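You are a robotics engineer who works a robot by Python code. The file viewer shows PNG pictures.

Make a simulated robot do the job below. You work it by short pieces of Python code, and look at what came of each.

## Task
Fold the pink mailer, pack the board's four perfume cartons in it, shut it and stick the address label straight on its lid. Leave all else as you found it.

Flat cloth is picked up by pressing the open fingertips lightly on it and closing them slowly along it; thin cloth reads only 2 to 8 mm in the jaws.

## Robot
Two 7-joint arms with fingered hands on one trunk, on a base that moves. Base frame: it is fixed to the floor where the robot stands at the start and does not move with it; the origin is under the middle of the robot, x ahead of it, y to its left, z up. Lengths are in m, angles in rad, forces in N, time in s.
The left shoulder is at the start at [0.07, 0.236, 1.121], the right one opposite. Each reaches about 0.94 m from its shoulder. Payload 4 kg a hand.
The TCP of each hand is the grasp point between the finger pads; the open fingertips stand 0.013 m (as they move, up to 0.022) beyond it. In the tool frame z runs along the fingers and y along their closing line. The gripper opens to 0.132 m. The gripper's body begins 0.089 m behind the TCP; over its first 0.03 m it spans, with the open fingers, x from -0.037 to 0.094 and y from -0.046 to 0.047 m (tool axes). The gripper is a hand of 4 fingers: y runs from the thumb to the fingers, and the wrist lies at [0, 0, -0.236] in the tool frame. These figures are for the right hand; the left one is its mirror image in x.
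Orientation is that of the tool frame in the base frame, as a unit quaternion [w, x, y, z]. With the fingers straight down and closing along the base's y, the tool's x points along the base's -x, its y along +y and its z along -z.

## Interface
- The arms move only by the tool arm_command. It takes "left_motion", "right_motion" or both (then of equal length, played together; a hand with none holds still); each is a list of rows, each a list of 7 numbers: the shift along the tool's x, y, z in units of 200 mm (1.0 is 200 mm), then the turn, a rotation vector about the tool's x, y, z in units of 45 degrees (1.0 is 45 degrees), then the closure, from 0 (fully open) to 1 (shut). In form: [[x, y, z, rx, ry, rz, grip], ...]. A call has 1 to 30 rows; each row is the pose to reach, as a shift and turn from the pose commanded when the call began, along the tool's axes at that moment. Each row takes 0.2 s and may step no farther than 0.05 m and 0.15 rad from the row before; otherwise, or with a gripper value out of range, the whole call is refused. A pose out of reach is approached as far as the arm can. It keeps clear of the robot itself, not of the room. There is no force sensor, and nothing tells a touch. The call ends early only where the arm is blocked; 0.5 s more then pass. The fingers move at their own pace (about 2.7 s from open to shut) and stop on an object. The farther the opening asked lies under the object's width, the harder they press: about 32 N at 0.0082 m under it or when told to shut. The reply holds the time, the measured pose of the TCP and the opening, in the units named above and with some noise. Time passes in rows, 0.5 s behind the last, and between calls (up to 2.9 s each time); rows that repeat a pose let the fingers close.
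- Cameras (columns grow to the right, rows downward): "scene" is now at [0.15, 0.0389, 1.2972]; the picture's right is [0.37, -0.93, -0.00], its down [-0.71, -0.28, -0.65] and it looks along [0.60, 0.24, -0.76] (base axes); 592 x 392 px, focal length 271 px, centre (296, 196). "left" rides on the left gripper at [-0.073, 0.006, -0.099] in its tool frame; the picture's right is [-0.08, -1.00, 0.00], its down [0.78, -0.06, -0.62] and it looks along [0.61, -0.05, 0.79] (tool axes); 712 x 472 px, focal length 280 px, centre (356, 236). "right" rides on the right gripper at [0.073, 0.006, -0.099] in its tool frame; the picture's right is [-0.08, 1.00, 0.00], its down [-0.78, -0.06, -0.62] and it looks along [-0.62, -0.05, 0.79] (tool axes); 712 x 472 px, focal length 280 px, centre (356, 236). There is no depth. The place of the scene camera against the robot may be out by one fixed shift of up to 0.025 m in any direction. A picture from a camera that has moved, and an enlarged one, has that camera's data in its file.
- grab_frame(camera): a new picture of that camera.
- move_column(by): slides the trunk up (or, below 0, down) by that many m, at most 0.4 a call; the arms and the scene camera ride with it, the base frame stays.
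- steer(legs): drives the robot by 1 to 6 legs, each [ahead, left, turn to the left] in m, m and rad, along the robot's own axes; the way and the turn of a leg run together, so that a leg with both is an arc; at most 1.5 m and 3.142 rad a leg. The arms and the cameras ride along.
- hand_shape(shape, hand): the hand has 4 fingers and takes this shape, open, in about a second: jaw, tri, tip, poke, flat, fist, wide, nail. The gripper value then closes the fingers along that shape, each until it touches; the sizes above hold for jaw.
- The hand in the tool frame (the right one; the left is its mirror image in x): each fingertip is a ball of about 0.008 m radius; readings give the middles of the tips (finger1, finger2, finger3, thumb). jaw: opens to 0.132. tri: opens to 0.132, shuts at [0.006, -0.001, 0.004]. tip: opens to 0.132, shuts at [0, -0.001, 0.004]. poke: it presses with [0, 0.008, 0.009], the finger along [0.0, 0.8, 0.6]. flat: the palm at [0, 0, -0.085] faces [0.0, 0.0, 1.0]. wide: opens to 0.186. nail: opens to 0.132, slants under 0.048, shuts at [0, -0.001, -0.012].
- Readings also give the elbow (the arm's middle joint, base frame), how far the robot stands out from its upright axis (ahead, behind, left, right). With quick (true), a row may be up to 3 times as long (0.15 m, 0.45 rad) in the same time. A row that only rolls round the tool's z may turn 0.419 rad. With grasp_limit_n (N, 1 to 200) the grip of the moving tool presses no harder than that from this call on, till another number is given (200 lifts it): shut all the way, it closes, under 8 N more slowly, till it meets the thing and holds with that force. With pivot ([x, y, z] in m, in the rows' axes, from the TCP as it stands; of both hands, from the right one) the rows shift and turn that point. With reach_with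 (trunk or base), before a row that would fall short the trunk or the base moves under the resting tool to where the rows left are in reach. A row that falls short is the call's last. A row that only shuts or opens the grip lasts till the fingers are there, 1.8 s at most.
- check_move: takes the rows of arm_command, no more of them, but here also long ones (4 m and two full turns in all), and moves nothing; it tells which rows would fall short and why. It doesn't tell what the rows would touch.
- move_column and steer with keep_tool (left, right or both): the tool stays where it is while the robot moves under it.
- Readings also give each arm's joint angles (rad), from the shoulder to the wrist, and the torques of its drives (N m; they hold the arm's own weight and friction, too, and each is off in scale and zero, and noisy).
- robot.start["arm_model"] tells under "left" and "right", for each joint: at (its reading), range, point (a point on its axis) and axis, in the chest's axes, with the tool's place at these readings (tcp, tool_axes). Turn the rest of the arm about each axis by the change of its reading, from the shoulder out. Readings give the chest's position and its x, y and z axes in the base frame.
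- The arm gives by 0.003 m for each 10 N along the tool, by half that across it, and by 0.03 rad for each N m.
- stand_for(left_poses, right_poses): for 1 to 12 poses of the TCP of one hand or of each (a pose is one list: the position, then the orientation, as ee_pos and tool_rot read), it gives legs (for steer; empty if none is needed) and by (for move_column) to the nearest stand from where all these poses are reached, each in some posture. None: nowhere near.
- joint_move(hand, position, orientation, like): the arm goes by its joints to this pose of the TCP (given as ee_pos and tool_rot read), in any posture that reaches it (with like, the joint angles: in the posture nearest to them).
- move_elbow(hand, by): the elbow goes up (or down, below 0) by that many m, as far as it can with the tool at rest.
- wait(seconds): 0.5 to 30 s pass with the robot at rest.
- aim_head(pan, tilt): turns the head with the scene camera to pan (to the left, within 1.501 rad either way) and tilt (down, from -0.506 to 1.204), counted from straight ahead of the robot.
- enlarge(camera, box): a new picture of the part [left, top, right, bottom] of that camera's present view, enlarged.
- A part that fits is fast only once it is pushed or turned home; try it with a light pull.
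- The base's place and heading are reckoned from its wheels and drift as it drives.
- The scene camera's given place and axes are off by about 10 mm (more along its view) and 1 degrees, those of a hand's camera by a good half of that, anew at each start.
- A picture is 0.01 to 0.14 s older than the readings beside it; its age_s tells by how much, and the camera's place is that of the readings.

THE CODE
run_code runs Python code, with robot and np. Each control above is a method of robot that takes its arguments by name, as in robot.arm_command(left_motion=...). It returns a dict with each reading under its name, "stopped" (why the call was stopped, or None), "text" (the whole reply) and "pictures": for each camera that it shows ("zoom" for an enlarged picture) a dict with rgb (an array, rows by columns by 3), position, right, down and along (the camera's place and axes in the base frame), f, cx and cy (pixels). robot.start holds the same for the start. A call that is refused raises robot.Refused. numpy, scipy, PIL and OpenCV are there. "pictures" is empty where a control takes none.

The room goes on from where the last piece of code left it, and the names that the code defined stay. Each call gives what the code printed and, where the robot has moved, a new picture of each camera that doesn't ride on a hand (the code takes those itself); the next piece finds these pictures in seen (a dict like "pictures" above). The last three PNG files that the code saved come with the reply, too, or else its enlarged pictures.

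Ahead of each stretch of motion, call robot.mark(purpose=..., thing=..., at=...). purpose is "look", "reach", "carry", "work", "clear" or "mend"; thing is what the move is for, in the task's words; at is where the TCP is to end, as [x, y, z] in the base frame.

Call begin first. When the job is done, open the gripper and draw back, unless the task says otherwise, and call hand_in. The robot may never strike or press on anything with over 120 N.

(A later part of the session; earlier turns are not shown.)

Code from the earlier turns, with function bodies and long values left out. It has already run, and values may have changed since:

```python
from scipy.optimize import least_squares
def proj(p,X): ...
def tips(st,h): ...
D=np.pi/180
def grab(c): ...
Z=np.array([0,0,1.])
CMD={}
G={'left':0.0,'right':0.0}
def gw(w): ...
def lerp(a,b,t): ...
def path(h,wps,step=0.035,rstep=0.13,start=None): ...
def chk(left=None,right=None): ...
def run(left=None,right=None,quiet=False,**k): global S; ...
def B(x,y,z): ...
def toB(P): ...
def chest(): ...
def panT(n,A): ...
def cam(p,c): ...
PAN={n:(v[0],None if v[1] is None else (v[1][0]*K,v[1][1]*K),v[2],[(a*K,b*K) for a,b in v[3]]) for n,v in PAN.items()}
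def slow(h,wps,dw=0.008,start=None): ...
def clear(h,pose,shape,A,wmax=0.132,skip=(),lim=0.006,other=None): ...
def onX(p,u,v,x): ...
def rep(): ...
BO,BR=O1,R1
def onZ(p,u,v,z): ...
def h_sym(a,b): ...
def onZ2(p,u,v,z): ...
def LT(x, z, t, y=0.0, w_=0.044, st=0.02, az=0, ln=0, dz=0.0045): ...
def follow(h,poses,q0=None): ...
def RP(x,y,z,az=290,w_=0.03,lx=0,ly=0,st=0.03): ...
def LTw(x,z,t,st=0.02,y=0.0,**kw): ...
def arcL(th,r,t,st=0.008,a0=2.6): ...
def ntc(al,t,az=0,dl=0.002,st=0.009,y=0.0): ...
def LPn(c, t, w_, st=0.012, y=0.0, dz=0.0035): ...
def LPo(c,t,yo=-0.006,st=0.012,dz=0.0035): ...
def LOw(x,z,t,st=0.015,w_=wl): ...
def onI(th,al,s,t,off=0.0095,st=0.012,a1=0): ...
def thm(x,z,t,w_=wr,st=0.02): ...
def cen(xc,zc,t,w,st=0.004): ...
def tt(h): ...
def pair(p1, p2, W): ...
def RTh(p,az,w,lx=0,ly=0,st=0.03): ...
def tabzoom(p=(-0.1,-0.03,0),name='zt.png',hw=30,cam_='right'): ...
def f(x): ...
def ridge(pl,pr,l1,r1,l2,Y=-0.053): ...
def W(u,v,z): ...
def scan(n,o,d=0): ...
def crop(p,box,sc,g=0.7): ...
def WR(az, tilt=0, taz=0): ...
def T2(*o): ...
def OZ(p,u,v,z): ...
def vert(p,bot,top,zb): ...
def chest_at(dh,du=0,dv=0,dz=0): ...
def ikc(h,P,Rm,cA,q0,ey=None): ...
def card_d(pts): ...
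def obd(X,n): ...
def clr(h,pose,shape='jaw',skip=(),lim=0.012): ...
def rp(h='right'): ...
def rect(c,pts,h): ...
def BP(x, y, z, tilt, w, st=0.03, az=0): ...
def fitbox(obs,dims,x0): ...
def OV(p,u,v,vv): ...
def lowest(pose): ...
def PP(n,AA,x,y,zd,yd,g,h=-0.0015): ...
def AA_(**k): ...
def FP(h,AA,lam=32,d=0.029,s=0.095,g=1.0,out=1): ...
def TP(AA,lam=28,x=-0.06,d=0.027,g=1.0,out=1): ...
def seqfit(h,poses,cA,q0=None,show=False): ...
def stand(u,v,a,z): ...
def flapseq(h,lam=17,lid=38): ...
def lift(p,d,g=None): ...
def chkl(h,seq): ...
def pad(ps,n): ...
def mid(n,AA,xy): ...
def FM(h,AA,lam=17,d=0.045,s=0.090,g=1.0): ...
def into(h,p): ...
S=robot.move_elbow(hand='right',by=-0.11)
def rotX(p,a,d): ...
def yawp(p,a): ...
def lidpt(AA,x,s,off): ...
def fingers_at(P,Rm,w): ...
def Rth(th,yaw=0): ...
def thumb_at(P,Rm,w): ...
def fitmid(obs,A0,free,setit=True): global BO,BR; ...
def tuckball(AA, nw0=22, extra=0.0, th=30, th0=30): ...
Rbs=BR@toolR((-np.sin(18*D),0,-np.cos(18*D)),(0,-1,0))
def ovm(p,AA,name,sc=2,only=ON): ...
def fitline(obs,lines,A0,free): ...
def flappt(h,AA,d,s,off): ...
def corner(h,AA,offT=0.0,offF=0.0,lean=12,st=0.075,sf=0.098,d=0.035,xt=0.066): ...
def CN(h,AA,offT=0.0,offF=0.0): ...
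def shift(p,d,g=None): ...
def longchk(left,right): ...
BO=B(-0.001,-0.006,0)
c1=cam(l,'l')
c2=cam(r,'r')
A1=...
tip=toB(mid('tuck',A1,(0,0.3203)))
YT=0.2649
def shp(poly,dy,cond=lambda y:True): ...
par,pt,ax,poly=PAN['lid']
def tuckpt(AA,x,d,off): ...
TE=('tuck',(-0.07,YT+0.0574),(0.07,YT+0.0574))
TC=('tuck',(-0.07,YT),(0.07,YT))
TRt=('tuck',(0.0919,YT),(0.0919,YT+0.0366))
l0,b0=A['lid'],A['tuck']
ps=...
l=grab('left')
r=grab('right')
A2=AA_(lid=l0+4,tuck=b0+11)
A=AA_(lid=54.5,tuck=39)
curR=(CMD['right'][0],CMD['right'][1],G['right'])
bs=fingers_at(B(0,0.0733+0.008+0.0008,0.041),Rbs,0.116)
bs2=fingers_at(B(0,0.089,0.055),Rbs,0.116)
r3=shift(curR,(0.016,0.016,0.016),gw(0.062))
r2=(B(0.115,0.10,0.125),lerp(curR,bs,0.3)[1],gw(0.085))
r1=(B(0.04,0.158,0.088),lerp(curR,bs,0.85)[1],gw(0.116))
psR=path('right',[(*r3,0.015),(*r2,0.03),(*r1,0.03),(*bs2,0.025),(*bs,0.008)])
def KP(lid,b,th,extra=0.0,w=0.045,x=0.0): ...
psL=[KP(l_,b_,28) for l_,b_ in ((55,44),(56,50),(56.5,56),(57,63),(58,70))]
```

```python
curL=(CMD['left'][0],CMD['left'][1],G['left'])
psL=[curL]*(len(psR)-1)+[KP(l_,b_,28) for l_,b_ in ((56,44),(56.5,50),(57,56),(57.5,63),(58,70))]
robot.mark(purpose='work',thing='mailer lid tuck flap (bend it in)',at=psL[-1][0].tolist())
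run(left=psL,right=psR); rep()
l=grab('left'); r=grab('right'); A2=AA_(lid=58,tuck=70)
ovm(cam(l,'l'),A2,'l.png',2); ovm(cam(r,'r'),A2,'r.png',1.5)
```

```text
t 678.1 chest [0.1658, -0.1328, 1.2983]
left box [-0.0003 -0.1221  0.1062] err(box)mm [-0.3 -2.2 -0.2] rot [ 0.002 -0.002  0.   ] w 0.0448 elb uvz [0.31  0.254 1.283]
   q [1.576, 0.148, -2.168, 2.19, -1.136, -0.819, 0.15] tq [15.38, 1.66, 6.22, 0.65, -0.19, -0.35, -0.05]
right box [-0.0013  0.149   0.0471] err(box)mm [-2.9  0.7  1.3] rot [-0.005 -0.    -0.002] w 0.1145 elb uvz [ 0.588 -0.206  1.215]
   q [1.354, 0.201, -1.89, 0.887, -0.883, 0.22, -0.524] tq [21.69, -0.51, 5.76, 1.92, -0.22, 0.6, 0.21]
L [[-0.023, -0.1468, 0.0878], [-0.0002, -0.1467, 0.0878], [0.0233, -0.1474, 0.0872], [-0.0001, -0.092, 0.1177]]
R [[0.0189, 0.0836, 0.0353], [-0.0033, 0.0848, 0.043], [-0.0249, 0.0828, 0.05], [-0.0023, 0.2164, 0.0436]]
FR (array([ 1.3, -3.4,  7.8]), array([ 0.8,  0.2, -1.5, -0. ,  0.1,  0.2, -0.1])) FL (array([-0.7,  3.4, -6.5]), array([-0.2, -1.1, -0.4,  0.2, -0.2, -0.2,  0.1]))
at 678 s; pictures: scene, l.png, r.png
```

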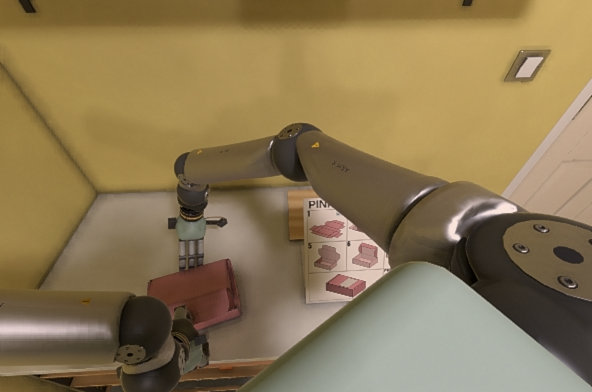

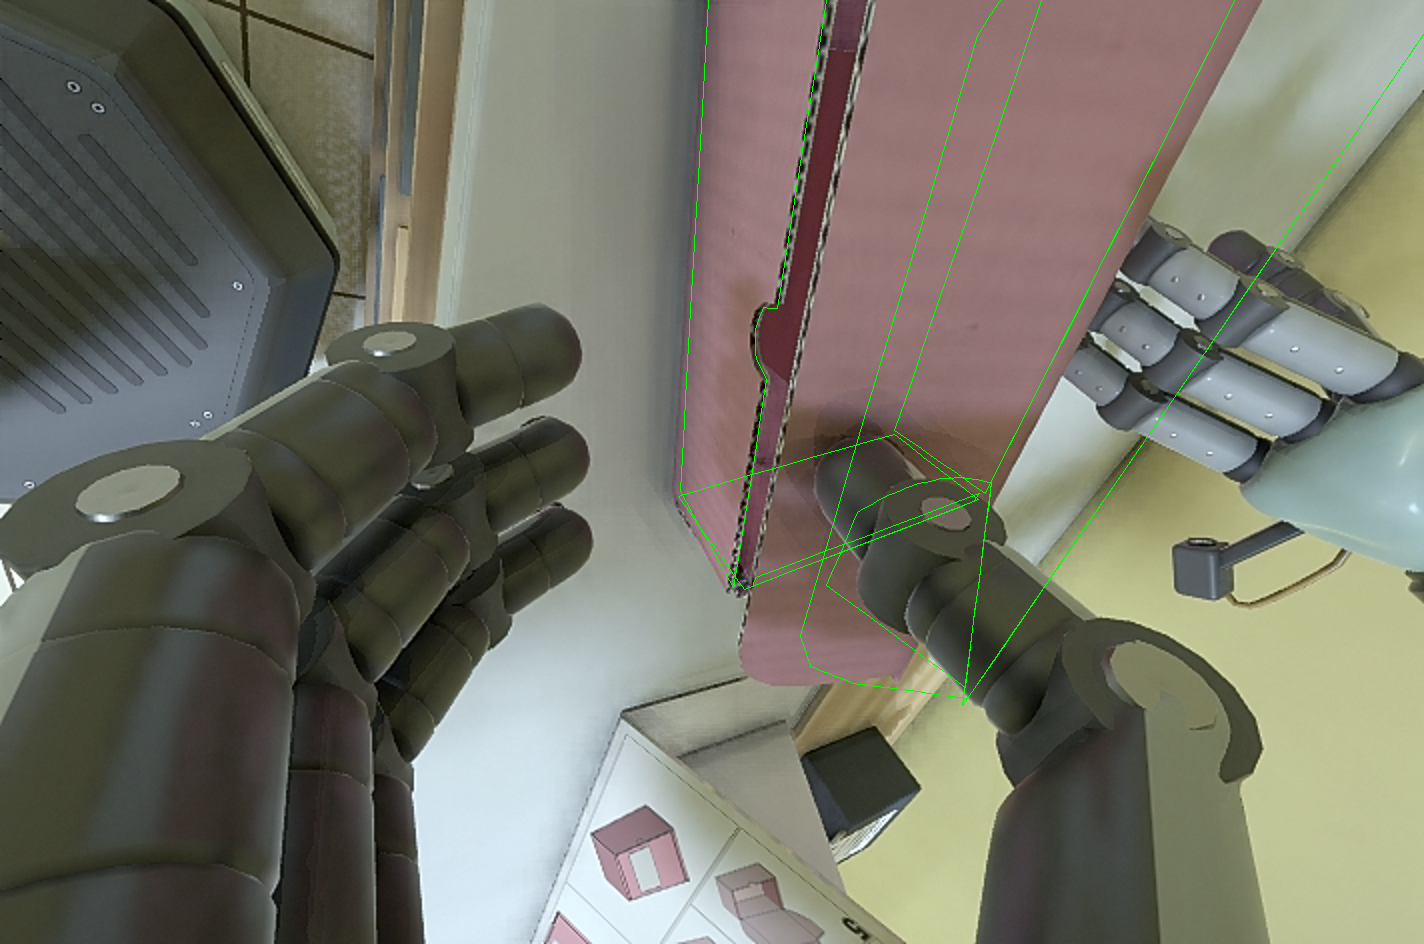

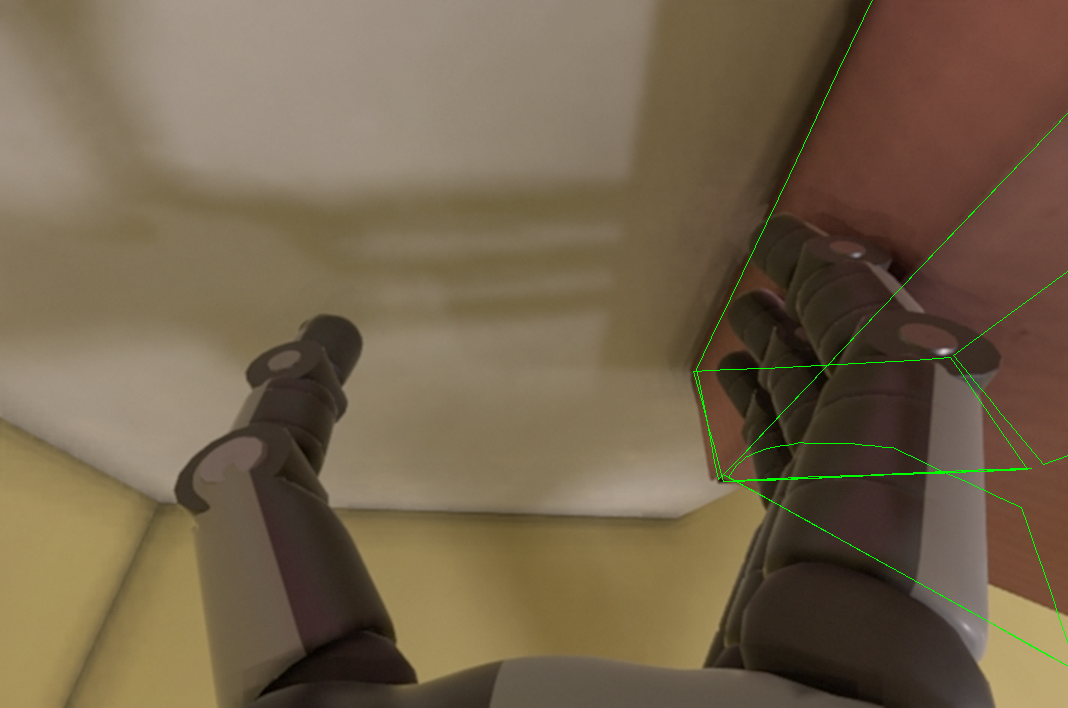

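```python
c1=cam(l,'l')
A=fitline([],[(TE,c1,868/2,5/2),(TE,c1,800/2,365/2),(TE,c1,745/2,630/2),(TC,c1,1247/2,5/2),(TC,c1,1060/2,362/2)],AA_(lid=66,tuck=50),('lid','tuck'))
def ball_on(AA,P):
    Rp,tp=panT('tuck',AA); q=(toB(P)+[0,0,0.0015]-tp)@Rp; return q[1]-YT,-q[2]
print(toB(mid('tuck',A,(0,YT+0.0574))),toB(mid('tuck',A,(0,YT))),ball_on(A,tips(S,'left')[3]))
ovm(c1,A,'l.png',2)
```

```text
{'lid': 66.9, 'tuck': 45.3} [-0.  -0.4  0.4 -0.2  0.2  0.  -0.1]
[-0.     -0.1007  0.1036] [ 0.     -0.0462  0.1216] (np.float64(0.044765269586117595), np.float64(0.010656756351591794))
at 678 s; pictures: l.png
```

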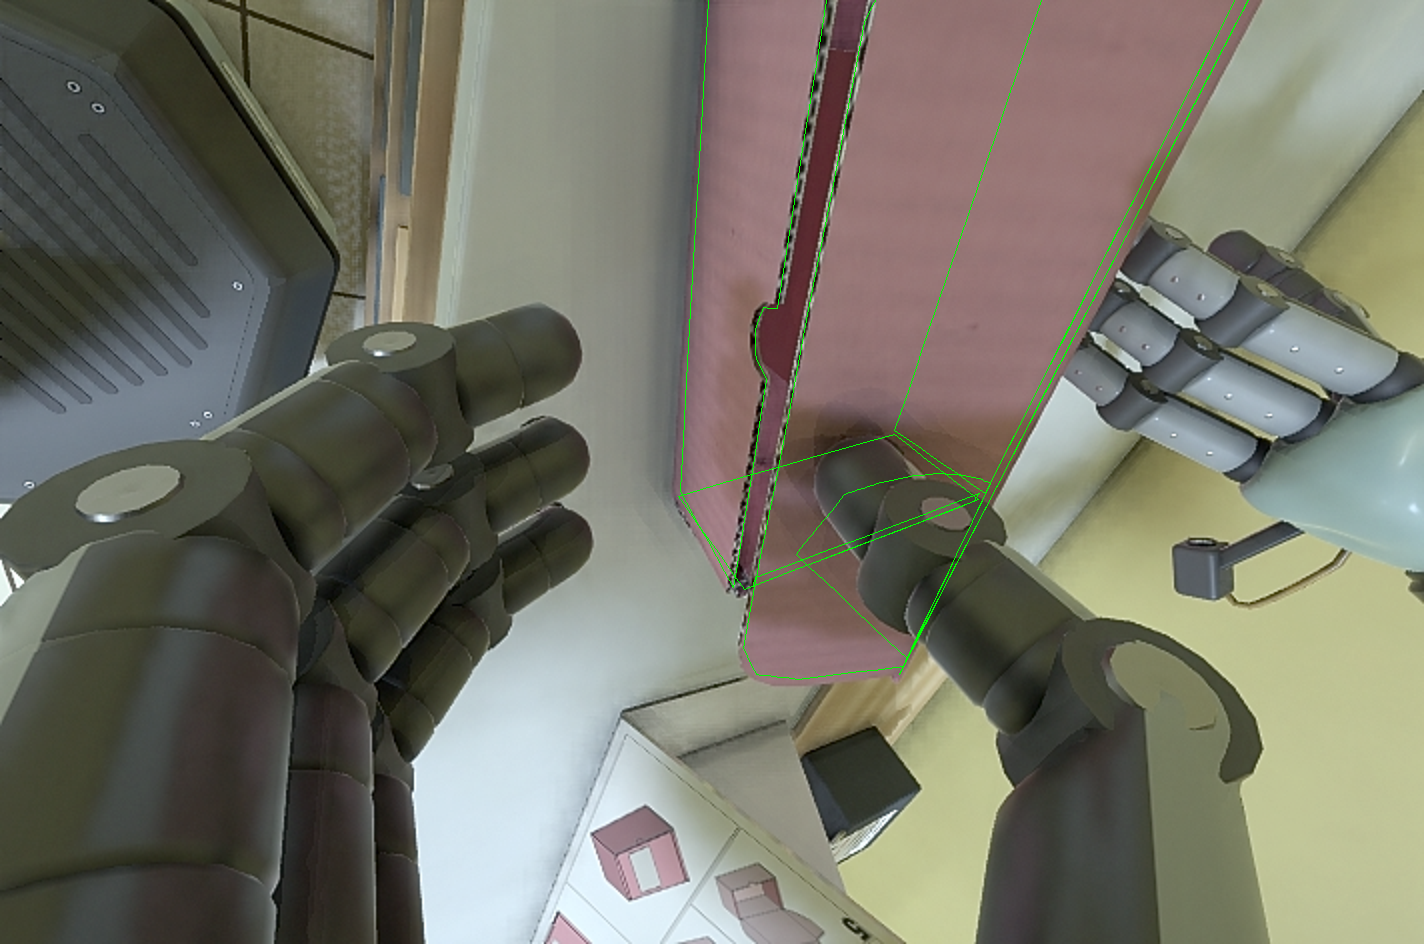

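```python
curL=(CMD['left'][0],CMD['left'][1],G['left'])
def FK_(lid,b,d,th=28): return thumb_at(tuckpt(AA_(lid=lid,tuck=b),0,d,0.0107),Rth(th),0.045)
def dd(lid,b,lid0,b0,d0): return d0-0.010*((lid+b)-(lid0+b0))*D
off=curL[0]-FK_(66.9,45.3,0.0448)[0]; print(off@BR)
ps=[]
for l_,b_ in ((68,49),(69,54),(70,60),(70.5,66)):
    p_=FK_(l_,b_,dd(l_,b_,66.9,45.3,0.0448)); ps.append((p_[0]+off,p_[1],p_[2])); print(toB(ps[-1][0]).round(4))
run(left=ps); rep()
l=grab('left'); c1=cam(l,'l'); A2=AA_(lid=70.5,tuck=66)
ovm(c1,A2,'l.png',2)
```

```text
[ 0.      0.0033 -0.0003]
[ 0.     -0.1197  0.1006]
[ 0.     -0.1188  0.0944]
[ 0.     -0.1171  0.0878]
[ 0.     -0.1147  0.0831]
t 679.4 chest [0.1658, -0.1326, 1.2983]
left box [-0.0009 -0.1161  0.0827] err(box)mm [-0.9 -1.5 -0.4] rot [ 0.003 -0.004  0.002] w 0.045 elb uvz [0.305 0.256 1.264]
   q [1.525, 0.157, -2.199, 2.124, -1.056, -0.85, 0.051] tq [15.76, 1.59, 6.88, 0.96, -0.01, -0.42, -0.03]
right box [-0.0011  0.1493  0.047 ] err(box)mm [-2.6  1.   1.2] rot [-0.005 -0.    -0.002] w 0.116 elb uvz [ 0.588 -0.206  1.215]
   q [1.354, 0.201, -1.89, 0.887, -0.883, 0.22, -0.524] tq [22.84, -1.73, 5.76, 1.73, -0.42, 0.82, 0.2]
L [[-0.0235, -0.141, 0.0642], [-0.0007, -0.1408, 0.0643], [0.0228, -0.1414, 0.0638], [-0.0012, -0.0868, 0.0948]]
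R [[0.019, 0.082, 0.0355], [-0.003, 0.0828, 0.0426], [-0.0247, 0.0831, 0.0499], [-0.002, 0.2167, 0.0435]]
FR (array([ 1.9, -4.7, 10.2]), array([ 1.1, -0.9, -1.9, -0.5,  0. ,  0.2, -0.1])) FL (array([-0.2,  2.8, -4.5]), array([-0.2, -1. , -0.4,  0.2, -0.1, -0.2,  0.1]))
at 679 s; pictures: scene, l.png
```

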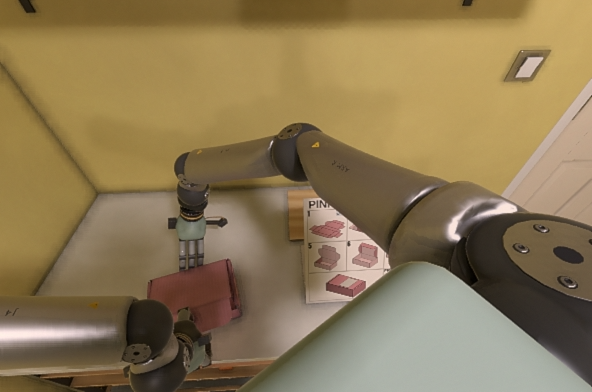

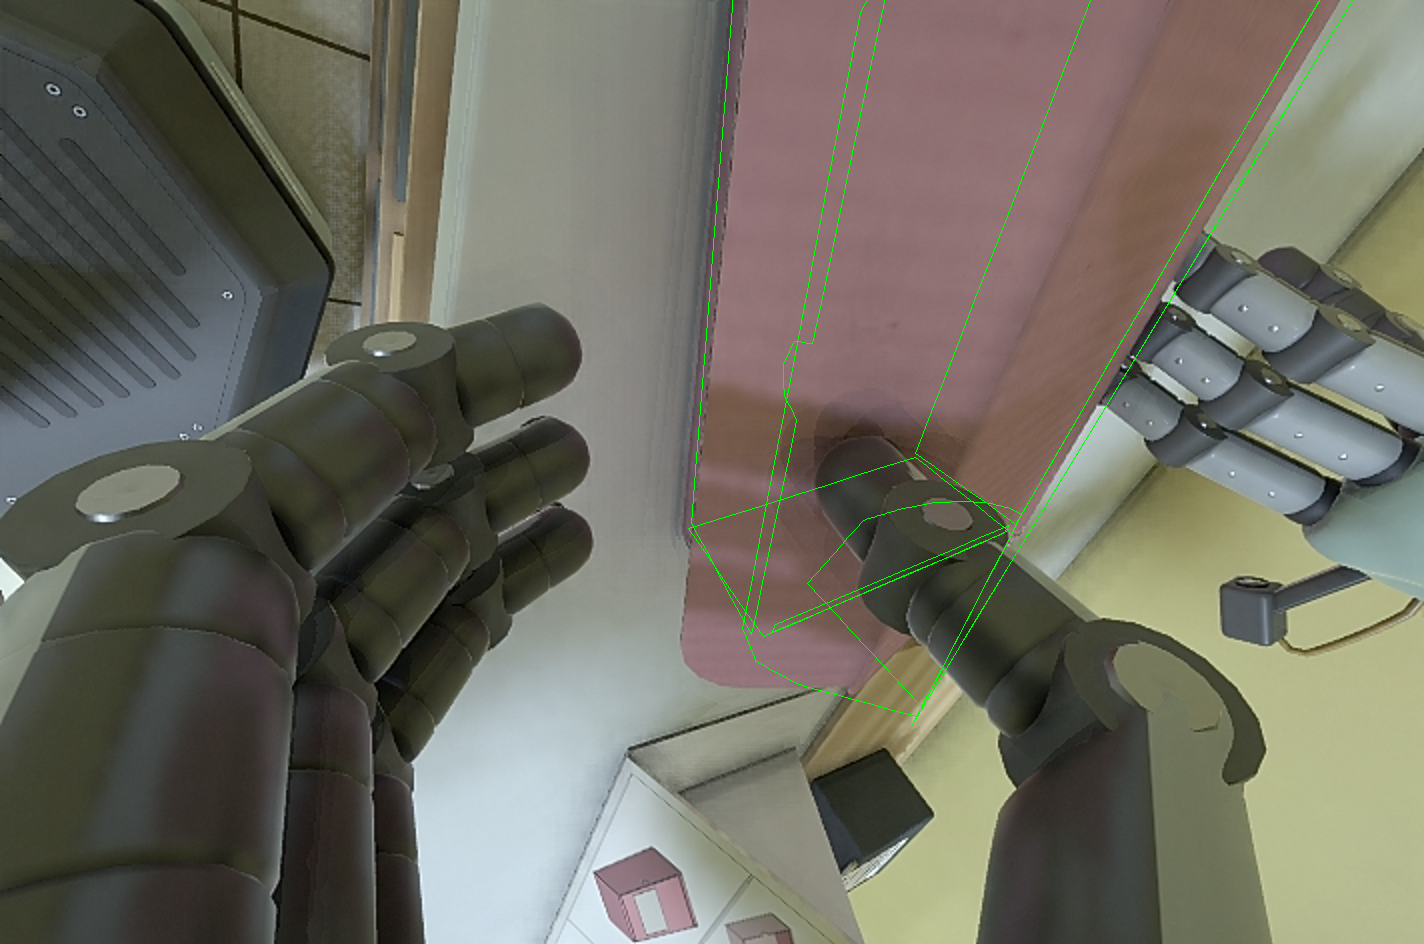

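```python
A=fitline([],[(TE,c1,742/2,5/2),(TE,c1,692/2,500/2),(TC,c1,1165/2,5/2),(TC,c1,975/2,440/2)],AA_(lid=78,tuck=40),('lid','tuck'))
print(toB(mid('tuck',A,(0,YT+0.0574))),toB(mid('tuck',A,(0,YT))),ball_on(A,tips(S,'left')[3]))
```

```text
{'lid': 78.9, 'tuck': 45.0} [ 0.5  1.9 -0.4 -1.4  0.   0.1]
[ 0.     -0.106   0.0671] [-0.     -0.0562  0.0956] (np.float64(0.026930763499025345), np.float64(0.01446746317039702))
at 679 s; pictures: none, as the robot has not moved
```

```python
def TB(lid,b,d): return tuckpt(AA_(lid=lid,tuck=b),0,d,0.0113)
curL=(CMD['left'][0],CMD['left'][1],G['left'])
T0=curL[0]+curL[1]@np.array([0,-(0.0225+0.0102),0.0048]); T1=TB(49,28,0.048)+BR@np.array([0,0.0012,0]); Tm=TB(64,30,0.038)
print(toB(T0),toB(Tm),toB(T1))
ps=[]
for t in np.linspace(0,1,9)[1:]:
    T=(1-t)**2*T0+2*t*(1-t)*(2*Tm-0.5*(T0+T1))+t*t*T1
    ps.append(thumb_at(T,Rth(28+2*t),0.045 if t<0.55 else 0.045-(t-0.5)*2*0.023))
# later poses, for the reach check
later=[thumb_at(TB(l_,b_,0.052),Rth(th),0.002) for l_,b_,th in ((49,28,30),(49,60,45),(50,95,55),(60,97,50))]+[thumb_at(TB(72,97,0.045),Rth(30),0.03)]
t=chk(left=ps+later)
q=np.array(S['left_joint angles']); seqfit('left',later,chest(),q,show=True)
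```

```text
[ 0.     -0.0836  0.0942] [ 0.     -0.0809  0.1389] [-0.     -0.063   0.1802]
left hand would fall short: row 11 (row 11: joint 3, 5 at its end (1 is at the shoulder); short by 0.005 m and 0.035 rad; another posture of the arm reaches the last pose; with reach_with the robot looks for a place from which the rows are in reach)
left fingertips at the last pose, as now bent (base frame): [[0.359, 0.223, 0.795], [0.373, 0.206, 0.795], [0.387, 0.187, 0.795], [0.414, 0.239, 0.828]]
[ 1.79  0.16 -2.1   2.23 -1.12 -0.63  0.16] err 0.0000 0.000 elb [0.308 0.254 1.359] wr [0.351 0.023 1.138]
[ 1.69 -0.08 -2.31  2.23 -1.3  -1.06  0.58] err 0.0000 0.000 elb [0.351 0.189 1.316] wr [0.299 0.007 1.069]
[ 1.36  0.2  -2.23  2.12 -0.97 -1.49 -0.08] err 0.0000 0.000 elb [0.291 0.264 1.208] wr [0.284 0.003 1.003]
[ 1.39  0.19 -2.29  2.09 -0.8  -1.38 -0.19] err 0.0000 0.000 elb [0.295 0.263 1.216] wr [0.289 0.004 0.994]
[ 1.18  0.37 -1.88  2.02 -1.13 -1.03 -0.34] err 0.0000 0.000 elb [0.241 0.292 1.163] wr [0.334 0.017 1.02 ]
at 679 s; pictures: scene
```

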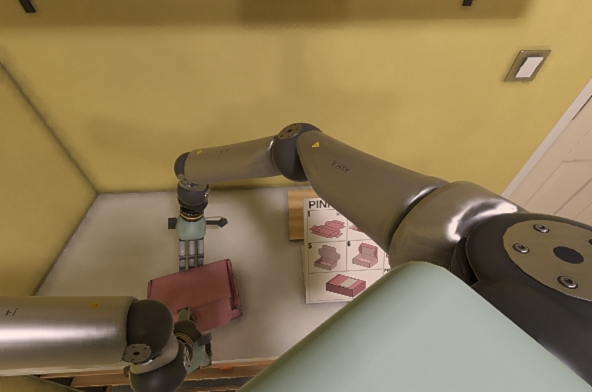

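```python
robot.mark(purpose='mend',thing='mailer lid tuck flap (the thumb slid on it)',at=ps[-1][0].tolist())
run(left=ps); rep()
l=grab('left'); c1=cam(l,'l'); A2=AA_(lid=49,tuck=28)
ovm(c1,A2,'l.png',2)
r=grab('right'); ovm(cam(r,'r'),A2,'r.png',1.5)
```

```text
t 681.5 chest [0.1658, -0.1324, 1.2995]
left box [ 0.0002 -0.085   0.1738] err(box)mm [ 0.2 -1.3  0. ] rot [-0.001 -0.    -0.001] w 0.0221 elb uvz [0.301 0.262 1.336]
   q [1.717, 0.187, -2.054, 2.227, -1.196, -0.674, 0.154] tq [16.06, 1.27, 7.34, 0.38, -0.15, -0.45, 0.0]
right box [-0.0005  0.1478  0.0468] err(box)mm [-2.  -0.5  1. ] rot [-0.005 -0.001 -0.001] w 0.1158 elb uvz [ 0.588 -0.207  1.215]
   q [1.353, 0.202, -1.89, 0.892, -0.881, 0.216, -0.524] tq [24.16, -0.4, 6.44, 0.75, 0.24, 0.23, 0.21]
L [[-0.0228, -0.0988, 0.1603], [0.0005, -0.0981, 0.1604], [0.0236, -0.0994, 0.1594], [-0.0005, -0.069, 0.18]]
R [[0.0205, 0.0814, 0.0356], [-0.0028, 0.0803, 0.043], [-0.024, 0.0816, 0.0497], [-0.0015, 0.2152, 0.0434]]
FR (array([ 1.5, -1.6, 10.2]), array([ 0.9, -0.4, -1.6, -0.4,  0.1,  0.2, -0.1])) FL (array([-0.1,  4.1, -4.6]), array([ 0. , -1.3,  0.1, -0.2, -0.2,  0. ,  0.1]))
at 681 s; pictures: scene, l.png, r.png
```

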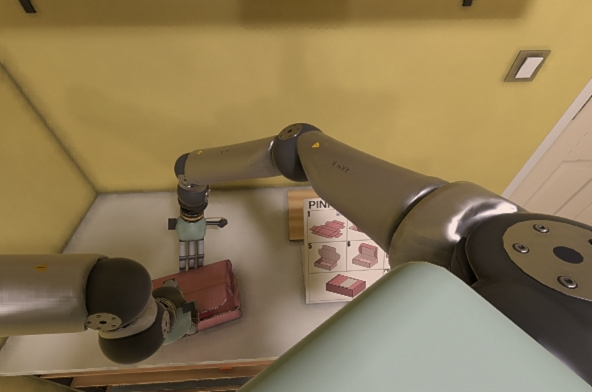

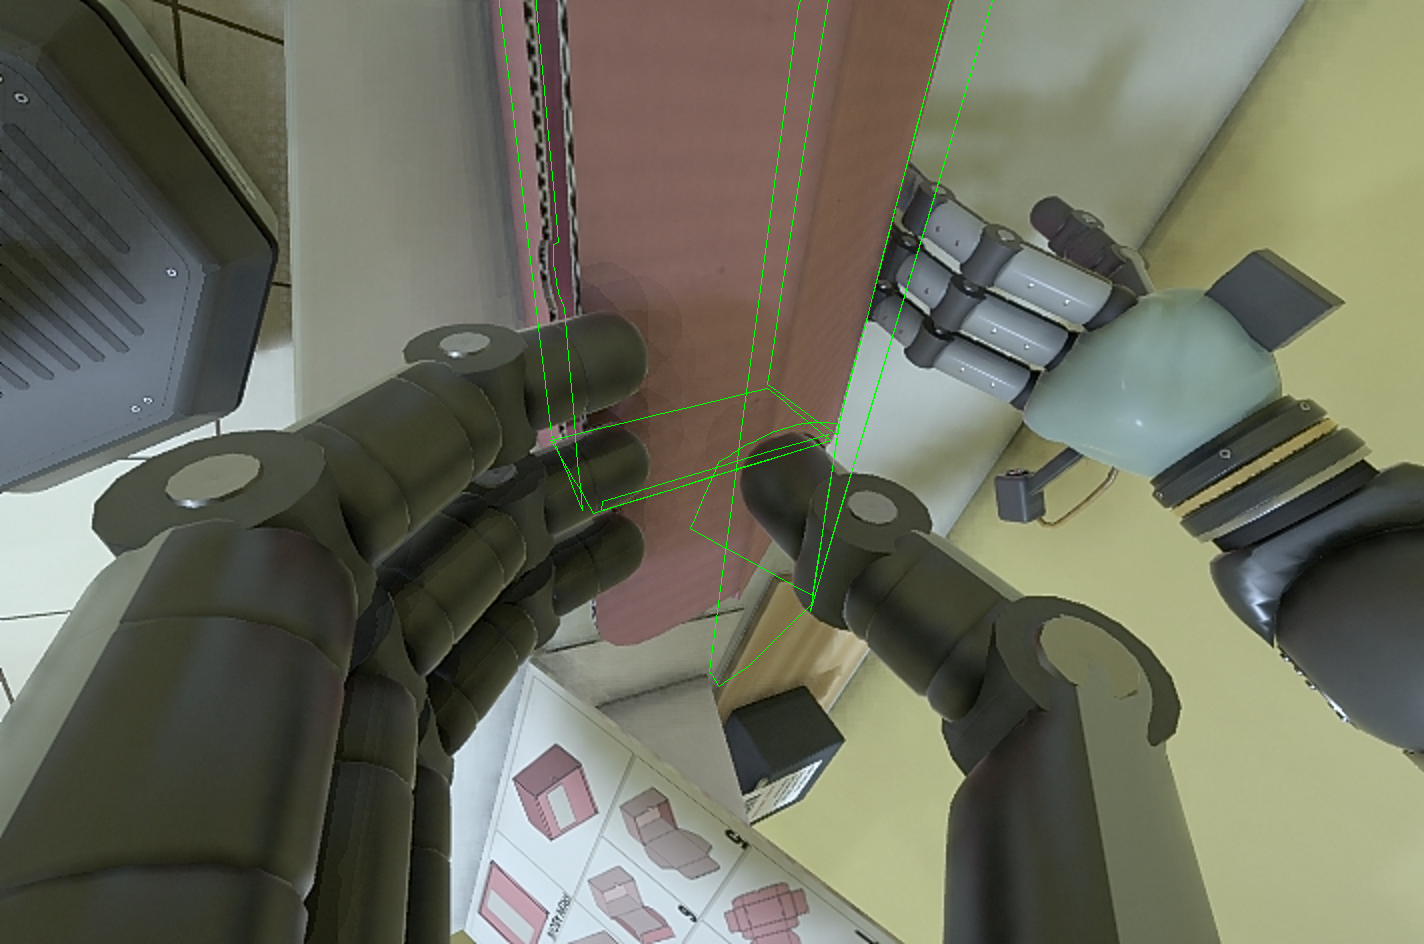

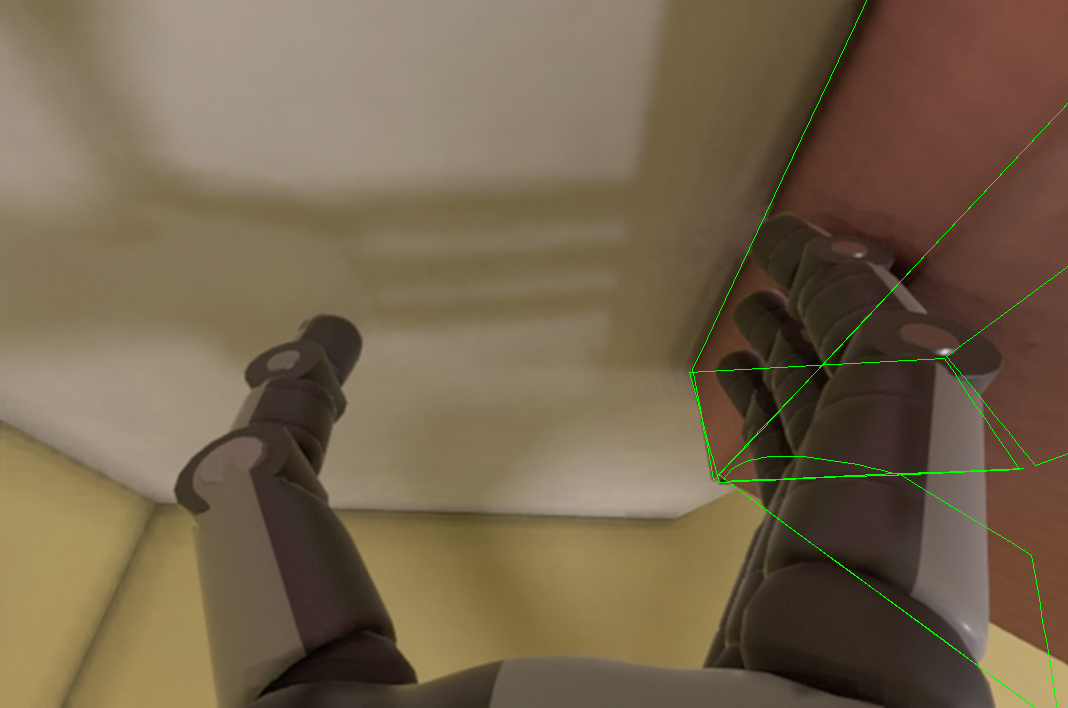

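```python
BO=B(0,-0.002,0)
A=fitline([],[(TE,c1,562/2,5/2),(TE,c1,576/2,300/2),(TE,c1,594/2,610/2),(TC,c1,843/2,5/2),(TC,c1,782/2,380/2)],AA_(lid=62,tuck=28),('lid','tuck'))
print(toB(mid('tuck',A,(0,YT+0.0574))),toB(mid('tuck',A,(0,YT))),ball_on(A,tips(S,'left')[3]),ball_on(A,tips(S,'left')[1]))
st=robot.grab_frame(camera='left'); print(st.get('time')); l=st['pictures']['left']; c1=cam(l,'l'); ovm(c1,A,'l.png',2)
```

```text
{'lid': 59.4, 'tuck': 30.7} [-1.2 -0.1  1.4  0.4 -0.5 -0.1  0.1]
[-0.     -0.0944  0.1407] [ 0.     -0.0371  0.1368] (np.float64(0.032811442811035985), np.float64(0.04108689638545078)) (np.float64(0.06047219585325486), np.float64(0.019495304317197214))
None
at 681 s; pictures: l.png
```

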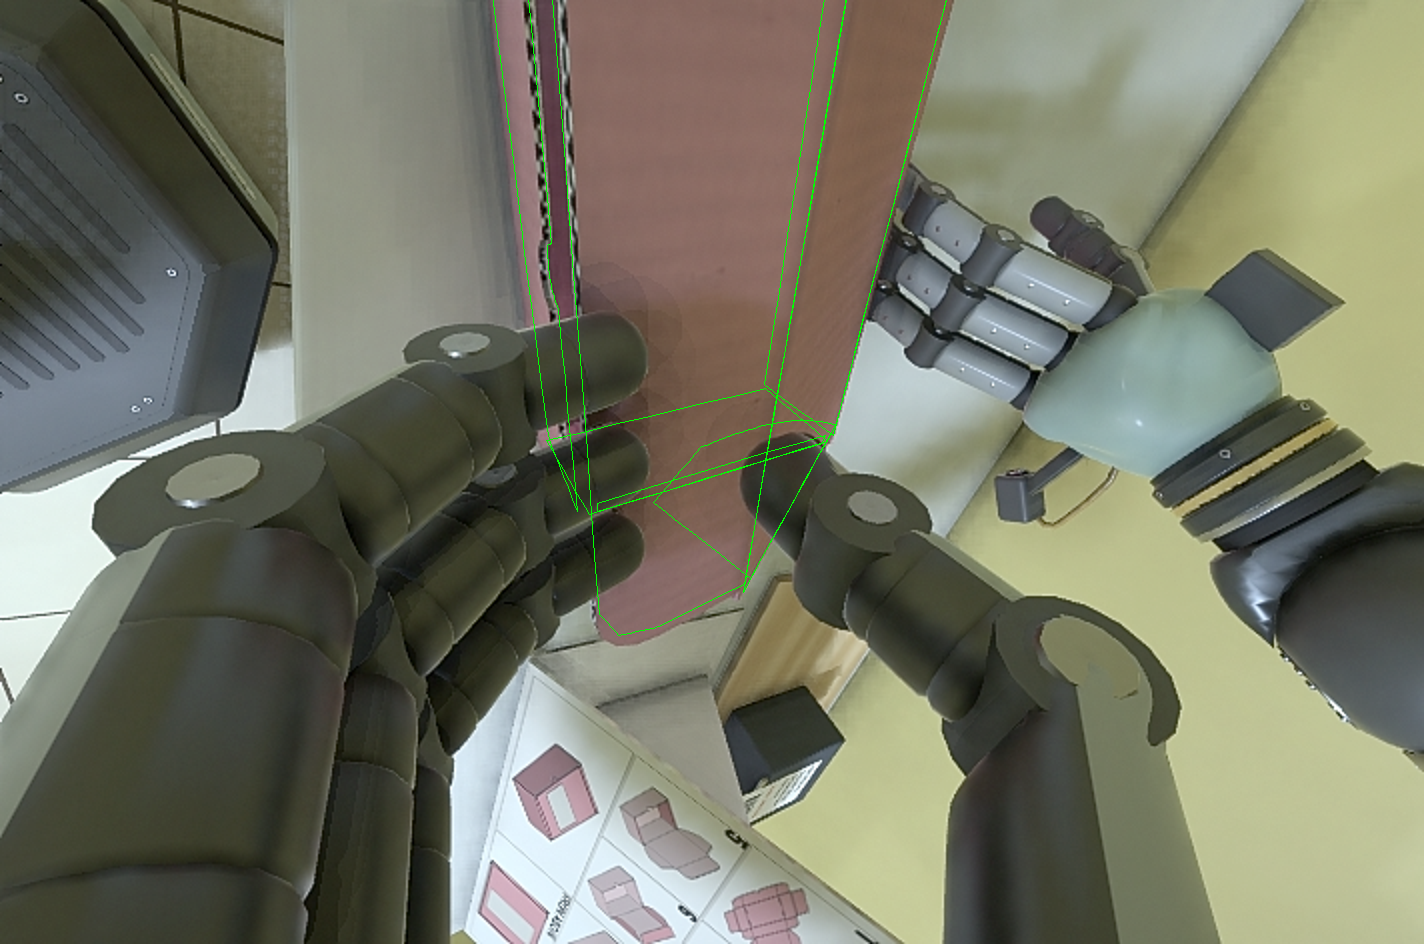

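```python
def sdf(d,o):
    a=d-0.0574; b=abs(o)-0.0015
    return np.hypot(max(a,0),max(b,0))+min(max(a,b),0)
def VP(lid,b,th,w=0.002,extra=0.0):
    AA=AA_(lid=lid,tuck=b); dirn=AA['back']-90+lid+b; gam=(90+th-dirn)*D; L=w+0.0184
    f=lambda x:[sdf(*x)-0.0098,sdf(x[0]+L*np.cos(gam),x[1]-L*np.sin(gam))-0.0078]
    if L*np.sin(gam)>0.0035: x=least_squares(f,[0.052,0.0115],x_scale=1e-3).x
    else: x=np.array([0.0574-L*np.cos(gam)+0.003,0.0113])
    p=thumb_at(tuckpt(AA,0,x[0],x[1]),Rth(th),w)
    return (p[0]-p[1][:,2]*extra,p[1],p[2]),x,gam/D
keys=[(59.4,30.7,42),(58,37,44),(56,45,46),(54,54,48),(52,63,49),(51,72,50),(51,80,51),(51,87,51)]
for k in keys:
    p_,x,g=VP(*k); print(k,toB(p_[0]).round(4),x.round(4),round(g,1))
pre=VP(*keys[0],extra=0.014)[0]
ps0=slow('left',[(pre[0],pre[1],pre[2],0.012)],dw=0.008)
for b in ps0: print(toB(b[0]).round(3),clear('left',b,'jaw',A,lim=0.008))
ps1=[VP(*keys[0],extra=0.006)[0]]+[VP(*k)[0] for k in keys]
t=chk(left=ps0+ps1)
```

```text
(59.4, 30.7, 42) [ 0.     -0.0986  0.1475] [0.0508 0.0113] 45.9
(58, 37, 44) [ 0.     -0.0971  0.1455] [0.0502 0.0113] 43.0
(56, 45, 46) [-0.     -0.094   0.1436] [0.0493 0.0113] 39.0
(54, 54, 48) [ 0.     -0.0902  0.1409] [0.0483 0.0113] 34.0
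(52, 63, 49) [ 0.     -0.0855  0.1386] [0.0472 0.0113] 28.0
(51, 72, 50) [-0.     -0.0812  0.1342] [0.0458 0.0113] 21.0
(51, 80, 51) [ 0.     -0.0774  0.129 ] [0.0437 0.0113] 14.0
(51, 87, 51) [ 0.     -0.0724  0.1265] [0.0402 0.0113] 7.0
[ 0.    -0.09   0.168] [('tuck', 'f2_2', 4)]
[ 0.    -0.099  0.163] [('tuck', 'f2_2', 5)]
[ 0.    -0.108  0.158] [('tuck', 'th2', 7)]
every row is in reach
left fingertips at the last pose, as now bent (base frame): [[0.389, 0.248, 0.861], [0.404, 0.231, 0.862], [0.418, 0.212, 0.861], [0.42, 0.244, 0.891]]
at 681 s; pictures: scene
```

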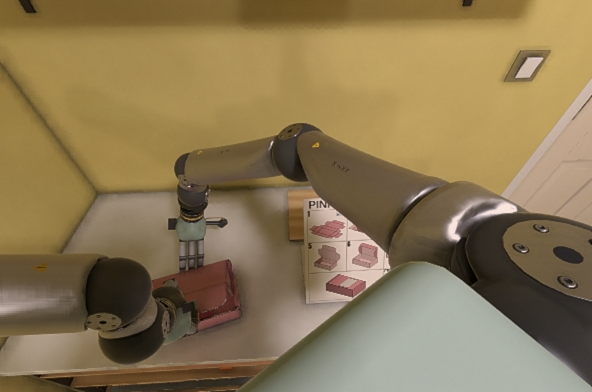

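```python
pre=VP(*keys[0],extra=0.010)[0]
w1=(B(0,-0.104,0.169),Rth(37),gw(0.008))
ps0=slow('left',[(*w1,0.012),(pre[0],pre[1],pre[2],0.009)],dw=0.008); ps0+=[ps0[-1]]
print([clear('left',b,'jaw',A,lim=0.006) for b in ps0])
robot.mark(purpose='reach',thing='mailer lid tuck flap',at=VP(*keys[0])[0][0].tolist())
run(left=ps0); rep()
l=grab('left'); c1=cam(l,'l'); ovm(c1,A,'l.png',2)
```

```text
[[], [], [], [('tuck', 'th2', 4)], [('tuck', 'th2', 4)]]
t 683.0 chest [0.1655, -0.1326, 1.3031]
left box [-0.0004 -0.1059  0.1534] err(box)mm [-0.4 -0.6 -1.6] rot [-0.006 -0.001 -0.   ] w 0.0 elb uvz [0.345 0.186 1.324]
   q [1.693, -0.089, -2.29, 2.283, -1.353, -1.0, 0.654] tq [15.14, 1.45, 5.57, 1.67, -0.7, -0.22, -0.06]
right box [-0.0007  0.1506  0.0462] err(box)mm [-2.3  0.3  0.4] rot [-0.005 -0.001 -0.001] w 0.1158 elb uvz [ 0.585 -0.205  1.218]
   q [1.346, 0.199, -1.894, 0.881, -0.874, 0.216, -0.527] tq [24.82, -0.82, 6.82, 0.58, 0.26, 0.21, 0.26]
L [[-0.0232, -0.1052, 0.147], [-0.0009, -0.1067, 0.144], [0.0226, -0.1055, 0.1464], [-0.001, -0.0987, 0.1554]]
R [[0.0203, 0.0843, 0.035], [-0.0022, 0.0847, 0.0416], [-0.0243, 0.0844, 0.0491], [-0.0017, 0.218, 0.0428]]
FR (array([ 1.7, -1.8, 11.5]), array([ 0.8, -0.8, -1.4, -0.5,  0.1,  0.2,  0. ])) FL (array([-2.1,  2. , -1.7]), array([-1.4, -1.6, -1.2,  0.3, -0.4, -0.4,  0.1]))
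at 683 s; pictures: scene, l.png
```

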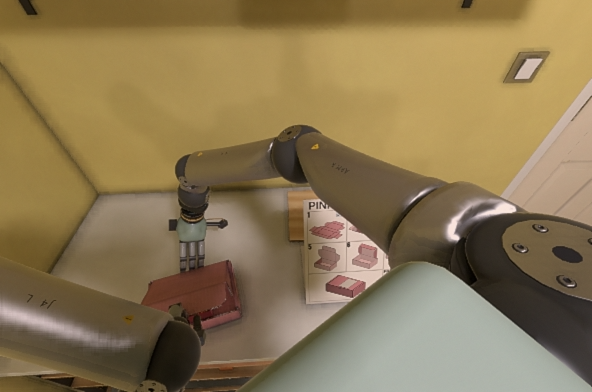

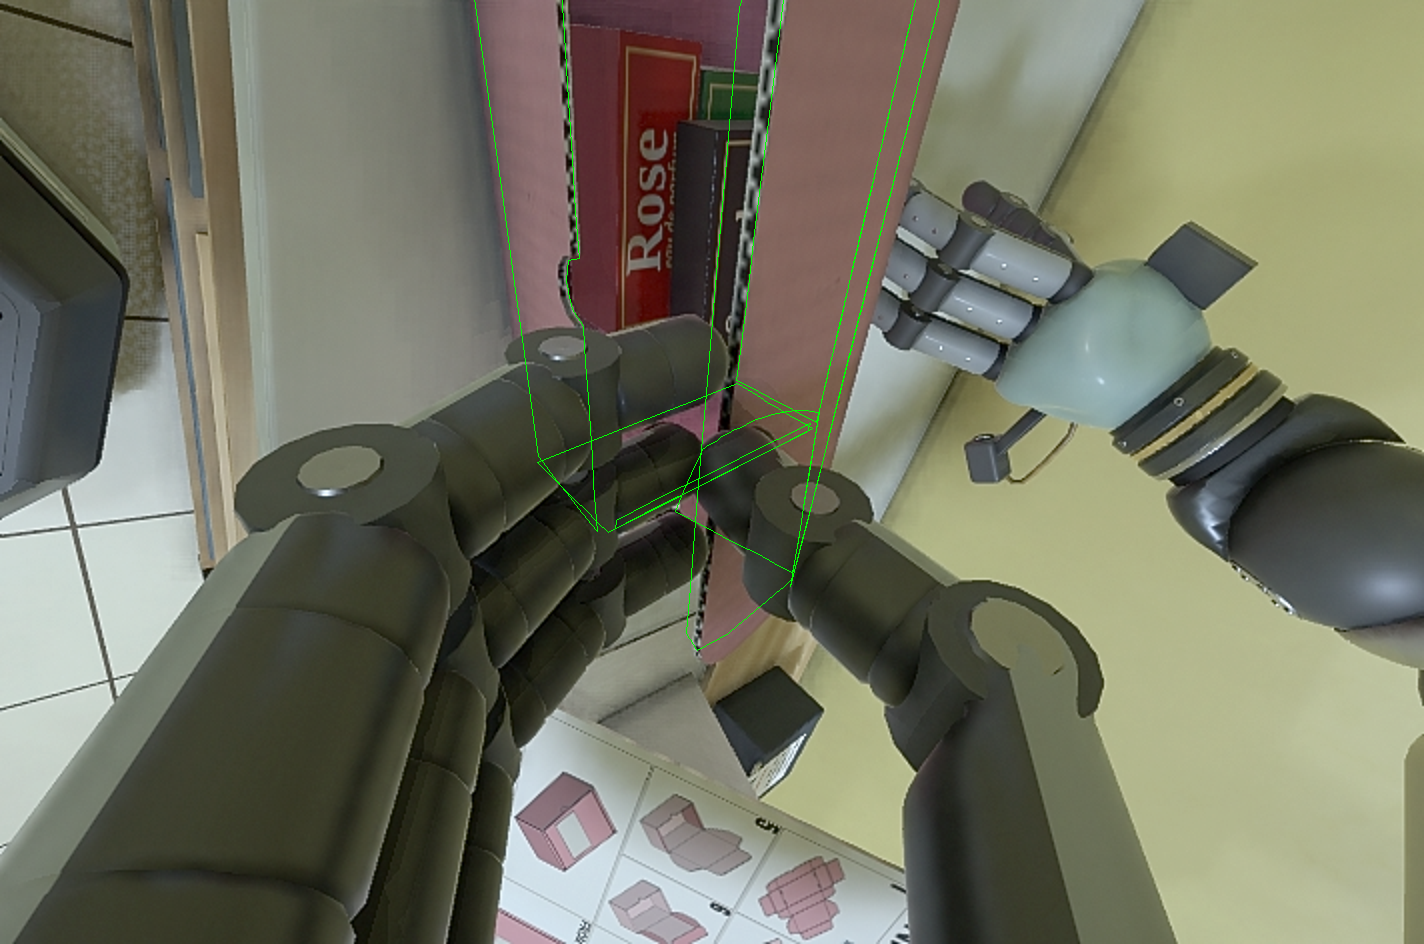

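```python
print(tt('left'))
gsh=G['left']
def VP(lid,b,th,extra=0.0):
    AA=AA_(lid=lid,tuck=b); dirn=AA['back']-90+lid+b; gam=(90+th-dirn)*D; L=0.0132
    f=lambda x:[sdf(*x)-0.009,sdf(x[0]+L*np.cos(gam),x[1]-L*np.sin(gam))-0.0078]
    if L*np.sin(gam)>0.002: x=least_squares(f,[0.055,0.0105],x_scale=1e-3).x
    else: x=np.array([0.0574-L*np.cos(gam)+0.0032,0.0105])
    Rm=Rth(th); P=tuckpt(AA,0,x[0],x[1])-Rm@np.array([0,-0.007,0.004])+BR@np.array([0,0.0006,0.001])
    return (P-Rm[:,2]*extra,Rm,gsh),x,gam/D
for k in keys:
    p_,x,g=VP(*k); print(k,toB(p_[0]).round(4),x.round(4),round(g,1))
ps1=[VP(*keys[0],extra=0.004)[0]]+[VP(*k)[0] for k in keys[:5]]
robot.mark(purpose='work',thing='mailer lid tuck flap (bend it in)',at=VP(*keys[-1])[0][0].tolist())
run(left=ps1); rep()
l=grab('left'); c1=cam(l,'l'); ovm(c1,AA_(lid=keys[4][0],tuck=keys[4][1]),'l.png',2)
```

```text
[[-0.0228  0.0037  0.0052]
 [-0.0005  0.0068  0.0065]
 [ 0.023   0.0043  0.0055]
 [-0.0006 -0.0067  0.0033]]
(59.4, 30.7, 42) [ 0.     -0.0996  0.1503] [0.056  0.0105] 45.9
(58, 37, 44) [-0.     -0.0982  0.1479] [0.0555 0.0105] 43.0
(56, 45, 46) [-0.     -0.0954  0.1456] [0.0549 0.0105] 39.0
(54, 54, 48) [ 0.     -0.0916  0.1423] [0.0541 0.0105] 34.0
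(52, 63, 49) [ 0.     -0.0867  0.1394] [0.053  0.0105] 28.0
(51, 72, 50) [-0.     -0.0821  0.1344] [0.0516 0.0105] 21.0
(51, 80, 51) [-0.     -0.0779  0.1285] [0.0498 0.0105] 14.0
(51, 87, 51) [ 0.     -0.0732  0.1246] [0.0475 0.0105] 7.0
t 684.7 chest [0.1656, -0.1344, 1.3012]
left box [-0.0005 -0.0882  0.1403] err(box)mm [-0.5 -1.4  0.9] rot [-0.005  0.003 -0.001] w 0.0 elb uvz [0.367 0.138 1.301]
   q [1.646, -0.244, -2.429, 2.194, -1.473, -1.117, 0.915] tq [14.75, 2.05, 4.04, -0.23, -1.2, -0.35, 0.04]
right box [-0.0005  0.1533  0.0478] err(box)mm [-2.  3.  2.] rot [-0.005  0.001  0.001] w 0.1143 elb uvz [ 0.585 -0.204  1.213]
   q [1.351, 0.195, -1.897, 0.874, -0.878, 0.229, -0.527] tq [21.12, -1.72, 5.36, 2.26, -0.73, 1.05, 0.21]
L [[-0.0233, -0.0839, 0.144], [-0.0008, -0.0898, 0.1258], [0.0219, -0.0845, 0.1429], [-0.0007, -0.0919, 0.138]]
R [[0.02, 0.0883, 0.036], [-0.0025, 0.0895, 0.0422], [-0.024, 0.0889, 0.0498], [-0.0017, 0.2207, 0.0443]]
FR (array([ 1.9, -5.7,  8.5]), array([ 1. , -0.5, -1.8, -0.5,  0.1,  0.2, -0.1])) FL (array([-2.5,  6.8, -4.6]), array([-2.8, -1.7, -2.2,  0.1, -0.8, -0.5,  0.2]))
at 685 s; pictures: scene, l.png
```

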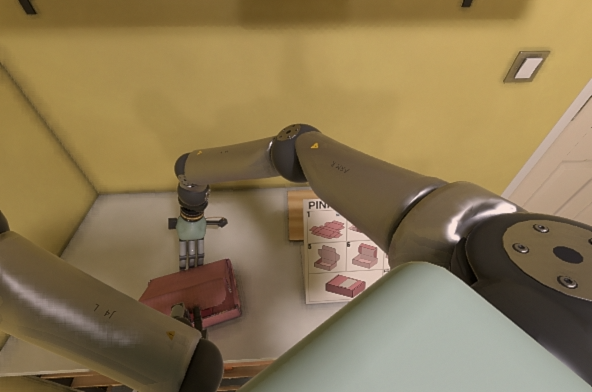

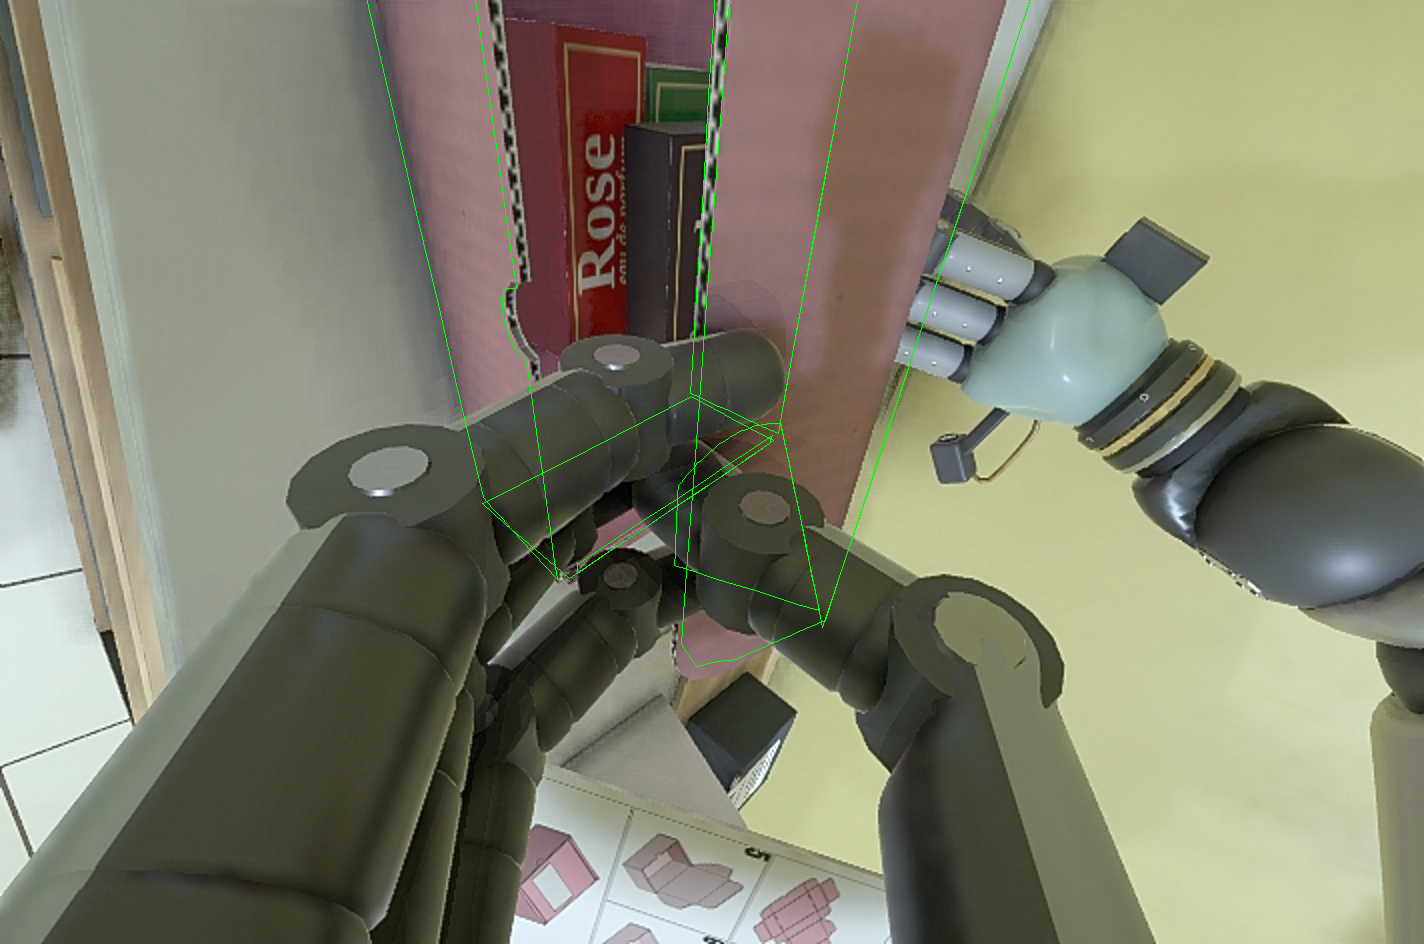

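```python
print(tt('left'))
FE=('front',(-0.07,-0.1305),(0.07,-0.1305))
for u_,v_ in ((497,5),(525,270)): print(onZ(c1,u_/2,v_/2,0.060))
r=grab('right'); c2=cam(r,'r'); ovm(c2,A,'r.png',1.5)
print('back top L',onX(c2,0,0,0) if False else '')
BOs=BO.copy(); BO=B(0,0.0055,0)
A1=fitline([],[(TE,c1,722/2,5/2),(TE,c1,700/2,310/2),(TE,c1,678/2,655/2),(TC,c1,994/2,5/2),(TC,c1,838/2,525/2)],AA_(lid=55,tuck=55),('lid','tuck'))
print(toB(mid('tuck',A1,(0,YT+0.0574))),toB(mid('tuck',A1,(0,YT))),[np.round(ball_on(A1,t_),4) for t_ in tips(S,'left')])
ovm(c1,A1,'l.png',2); ovm(c2,A1,'r.png',1.5)
```

```text
[[-0.0228 -0.0055  0.0008]
 [-0.0003  0.012   0.0083]
 [ 0.0224 -0.0045  0.001 ]
 [-0.0002  0.0042 -0.0013]]
[-0.0684 -0.07    0.06  ]
[-0.0149 -0.0713  0.06  ]
back top L 
{'lid': 55.3, 'tuck': 53.6} [ 0.   0.2 -0.2  0.  -0.   0.  -0. ]
[ 0.     -0.0869  0.1297] [-0.     -0.0314  0.1444] [array([0.0561, 0.0145]), array([ 0.0666, -0.0016]), array([0.057 , 0.0136]), array([0.0654, 0.0107])]
at 685 s; pictures: l.png, r.png
```

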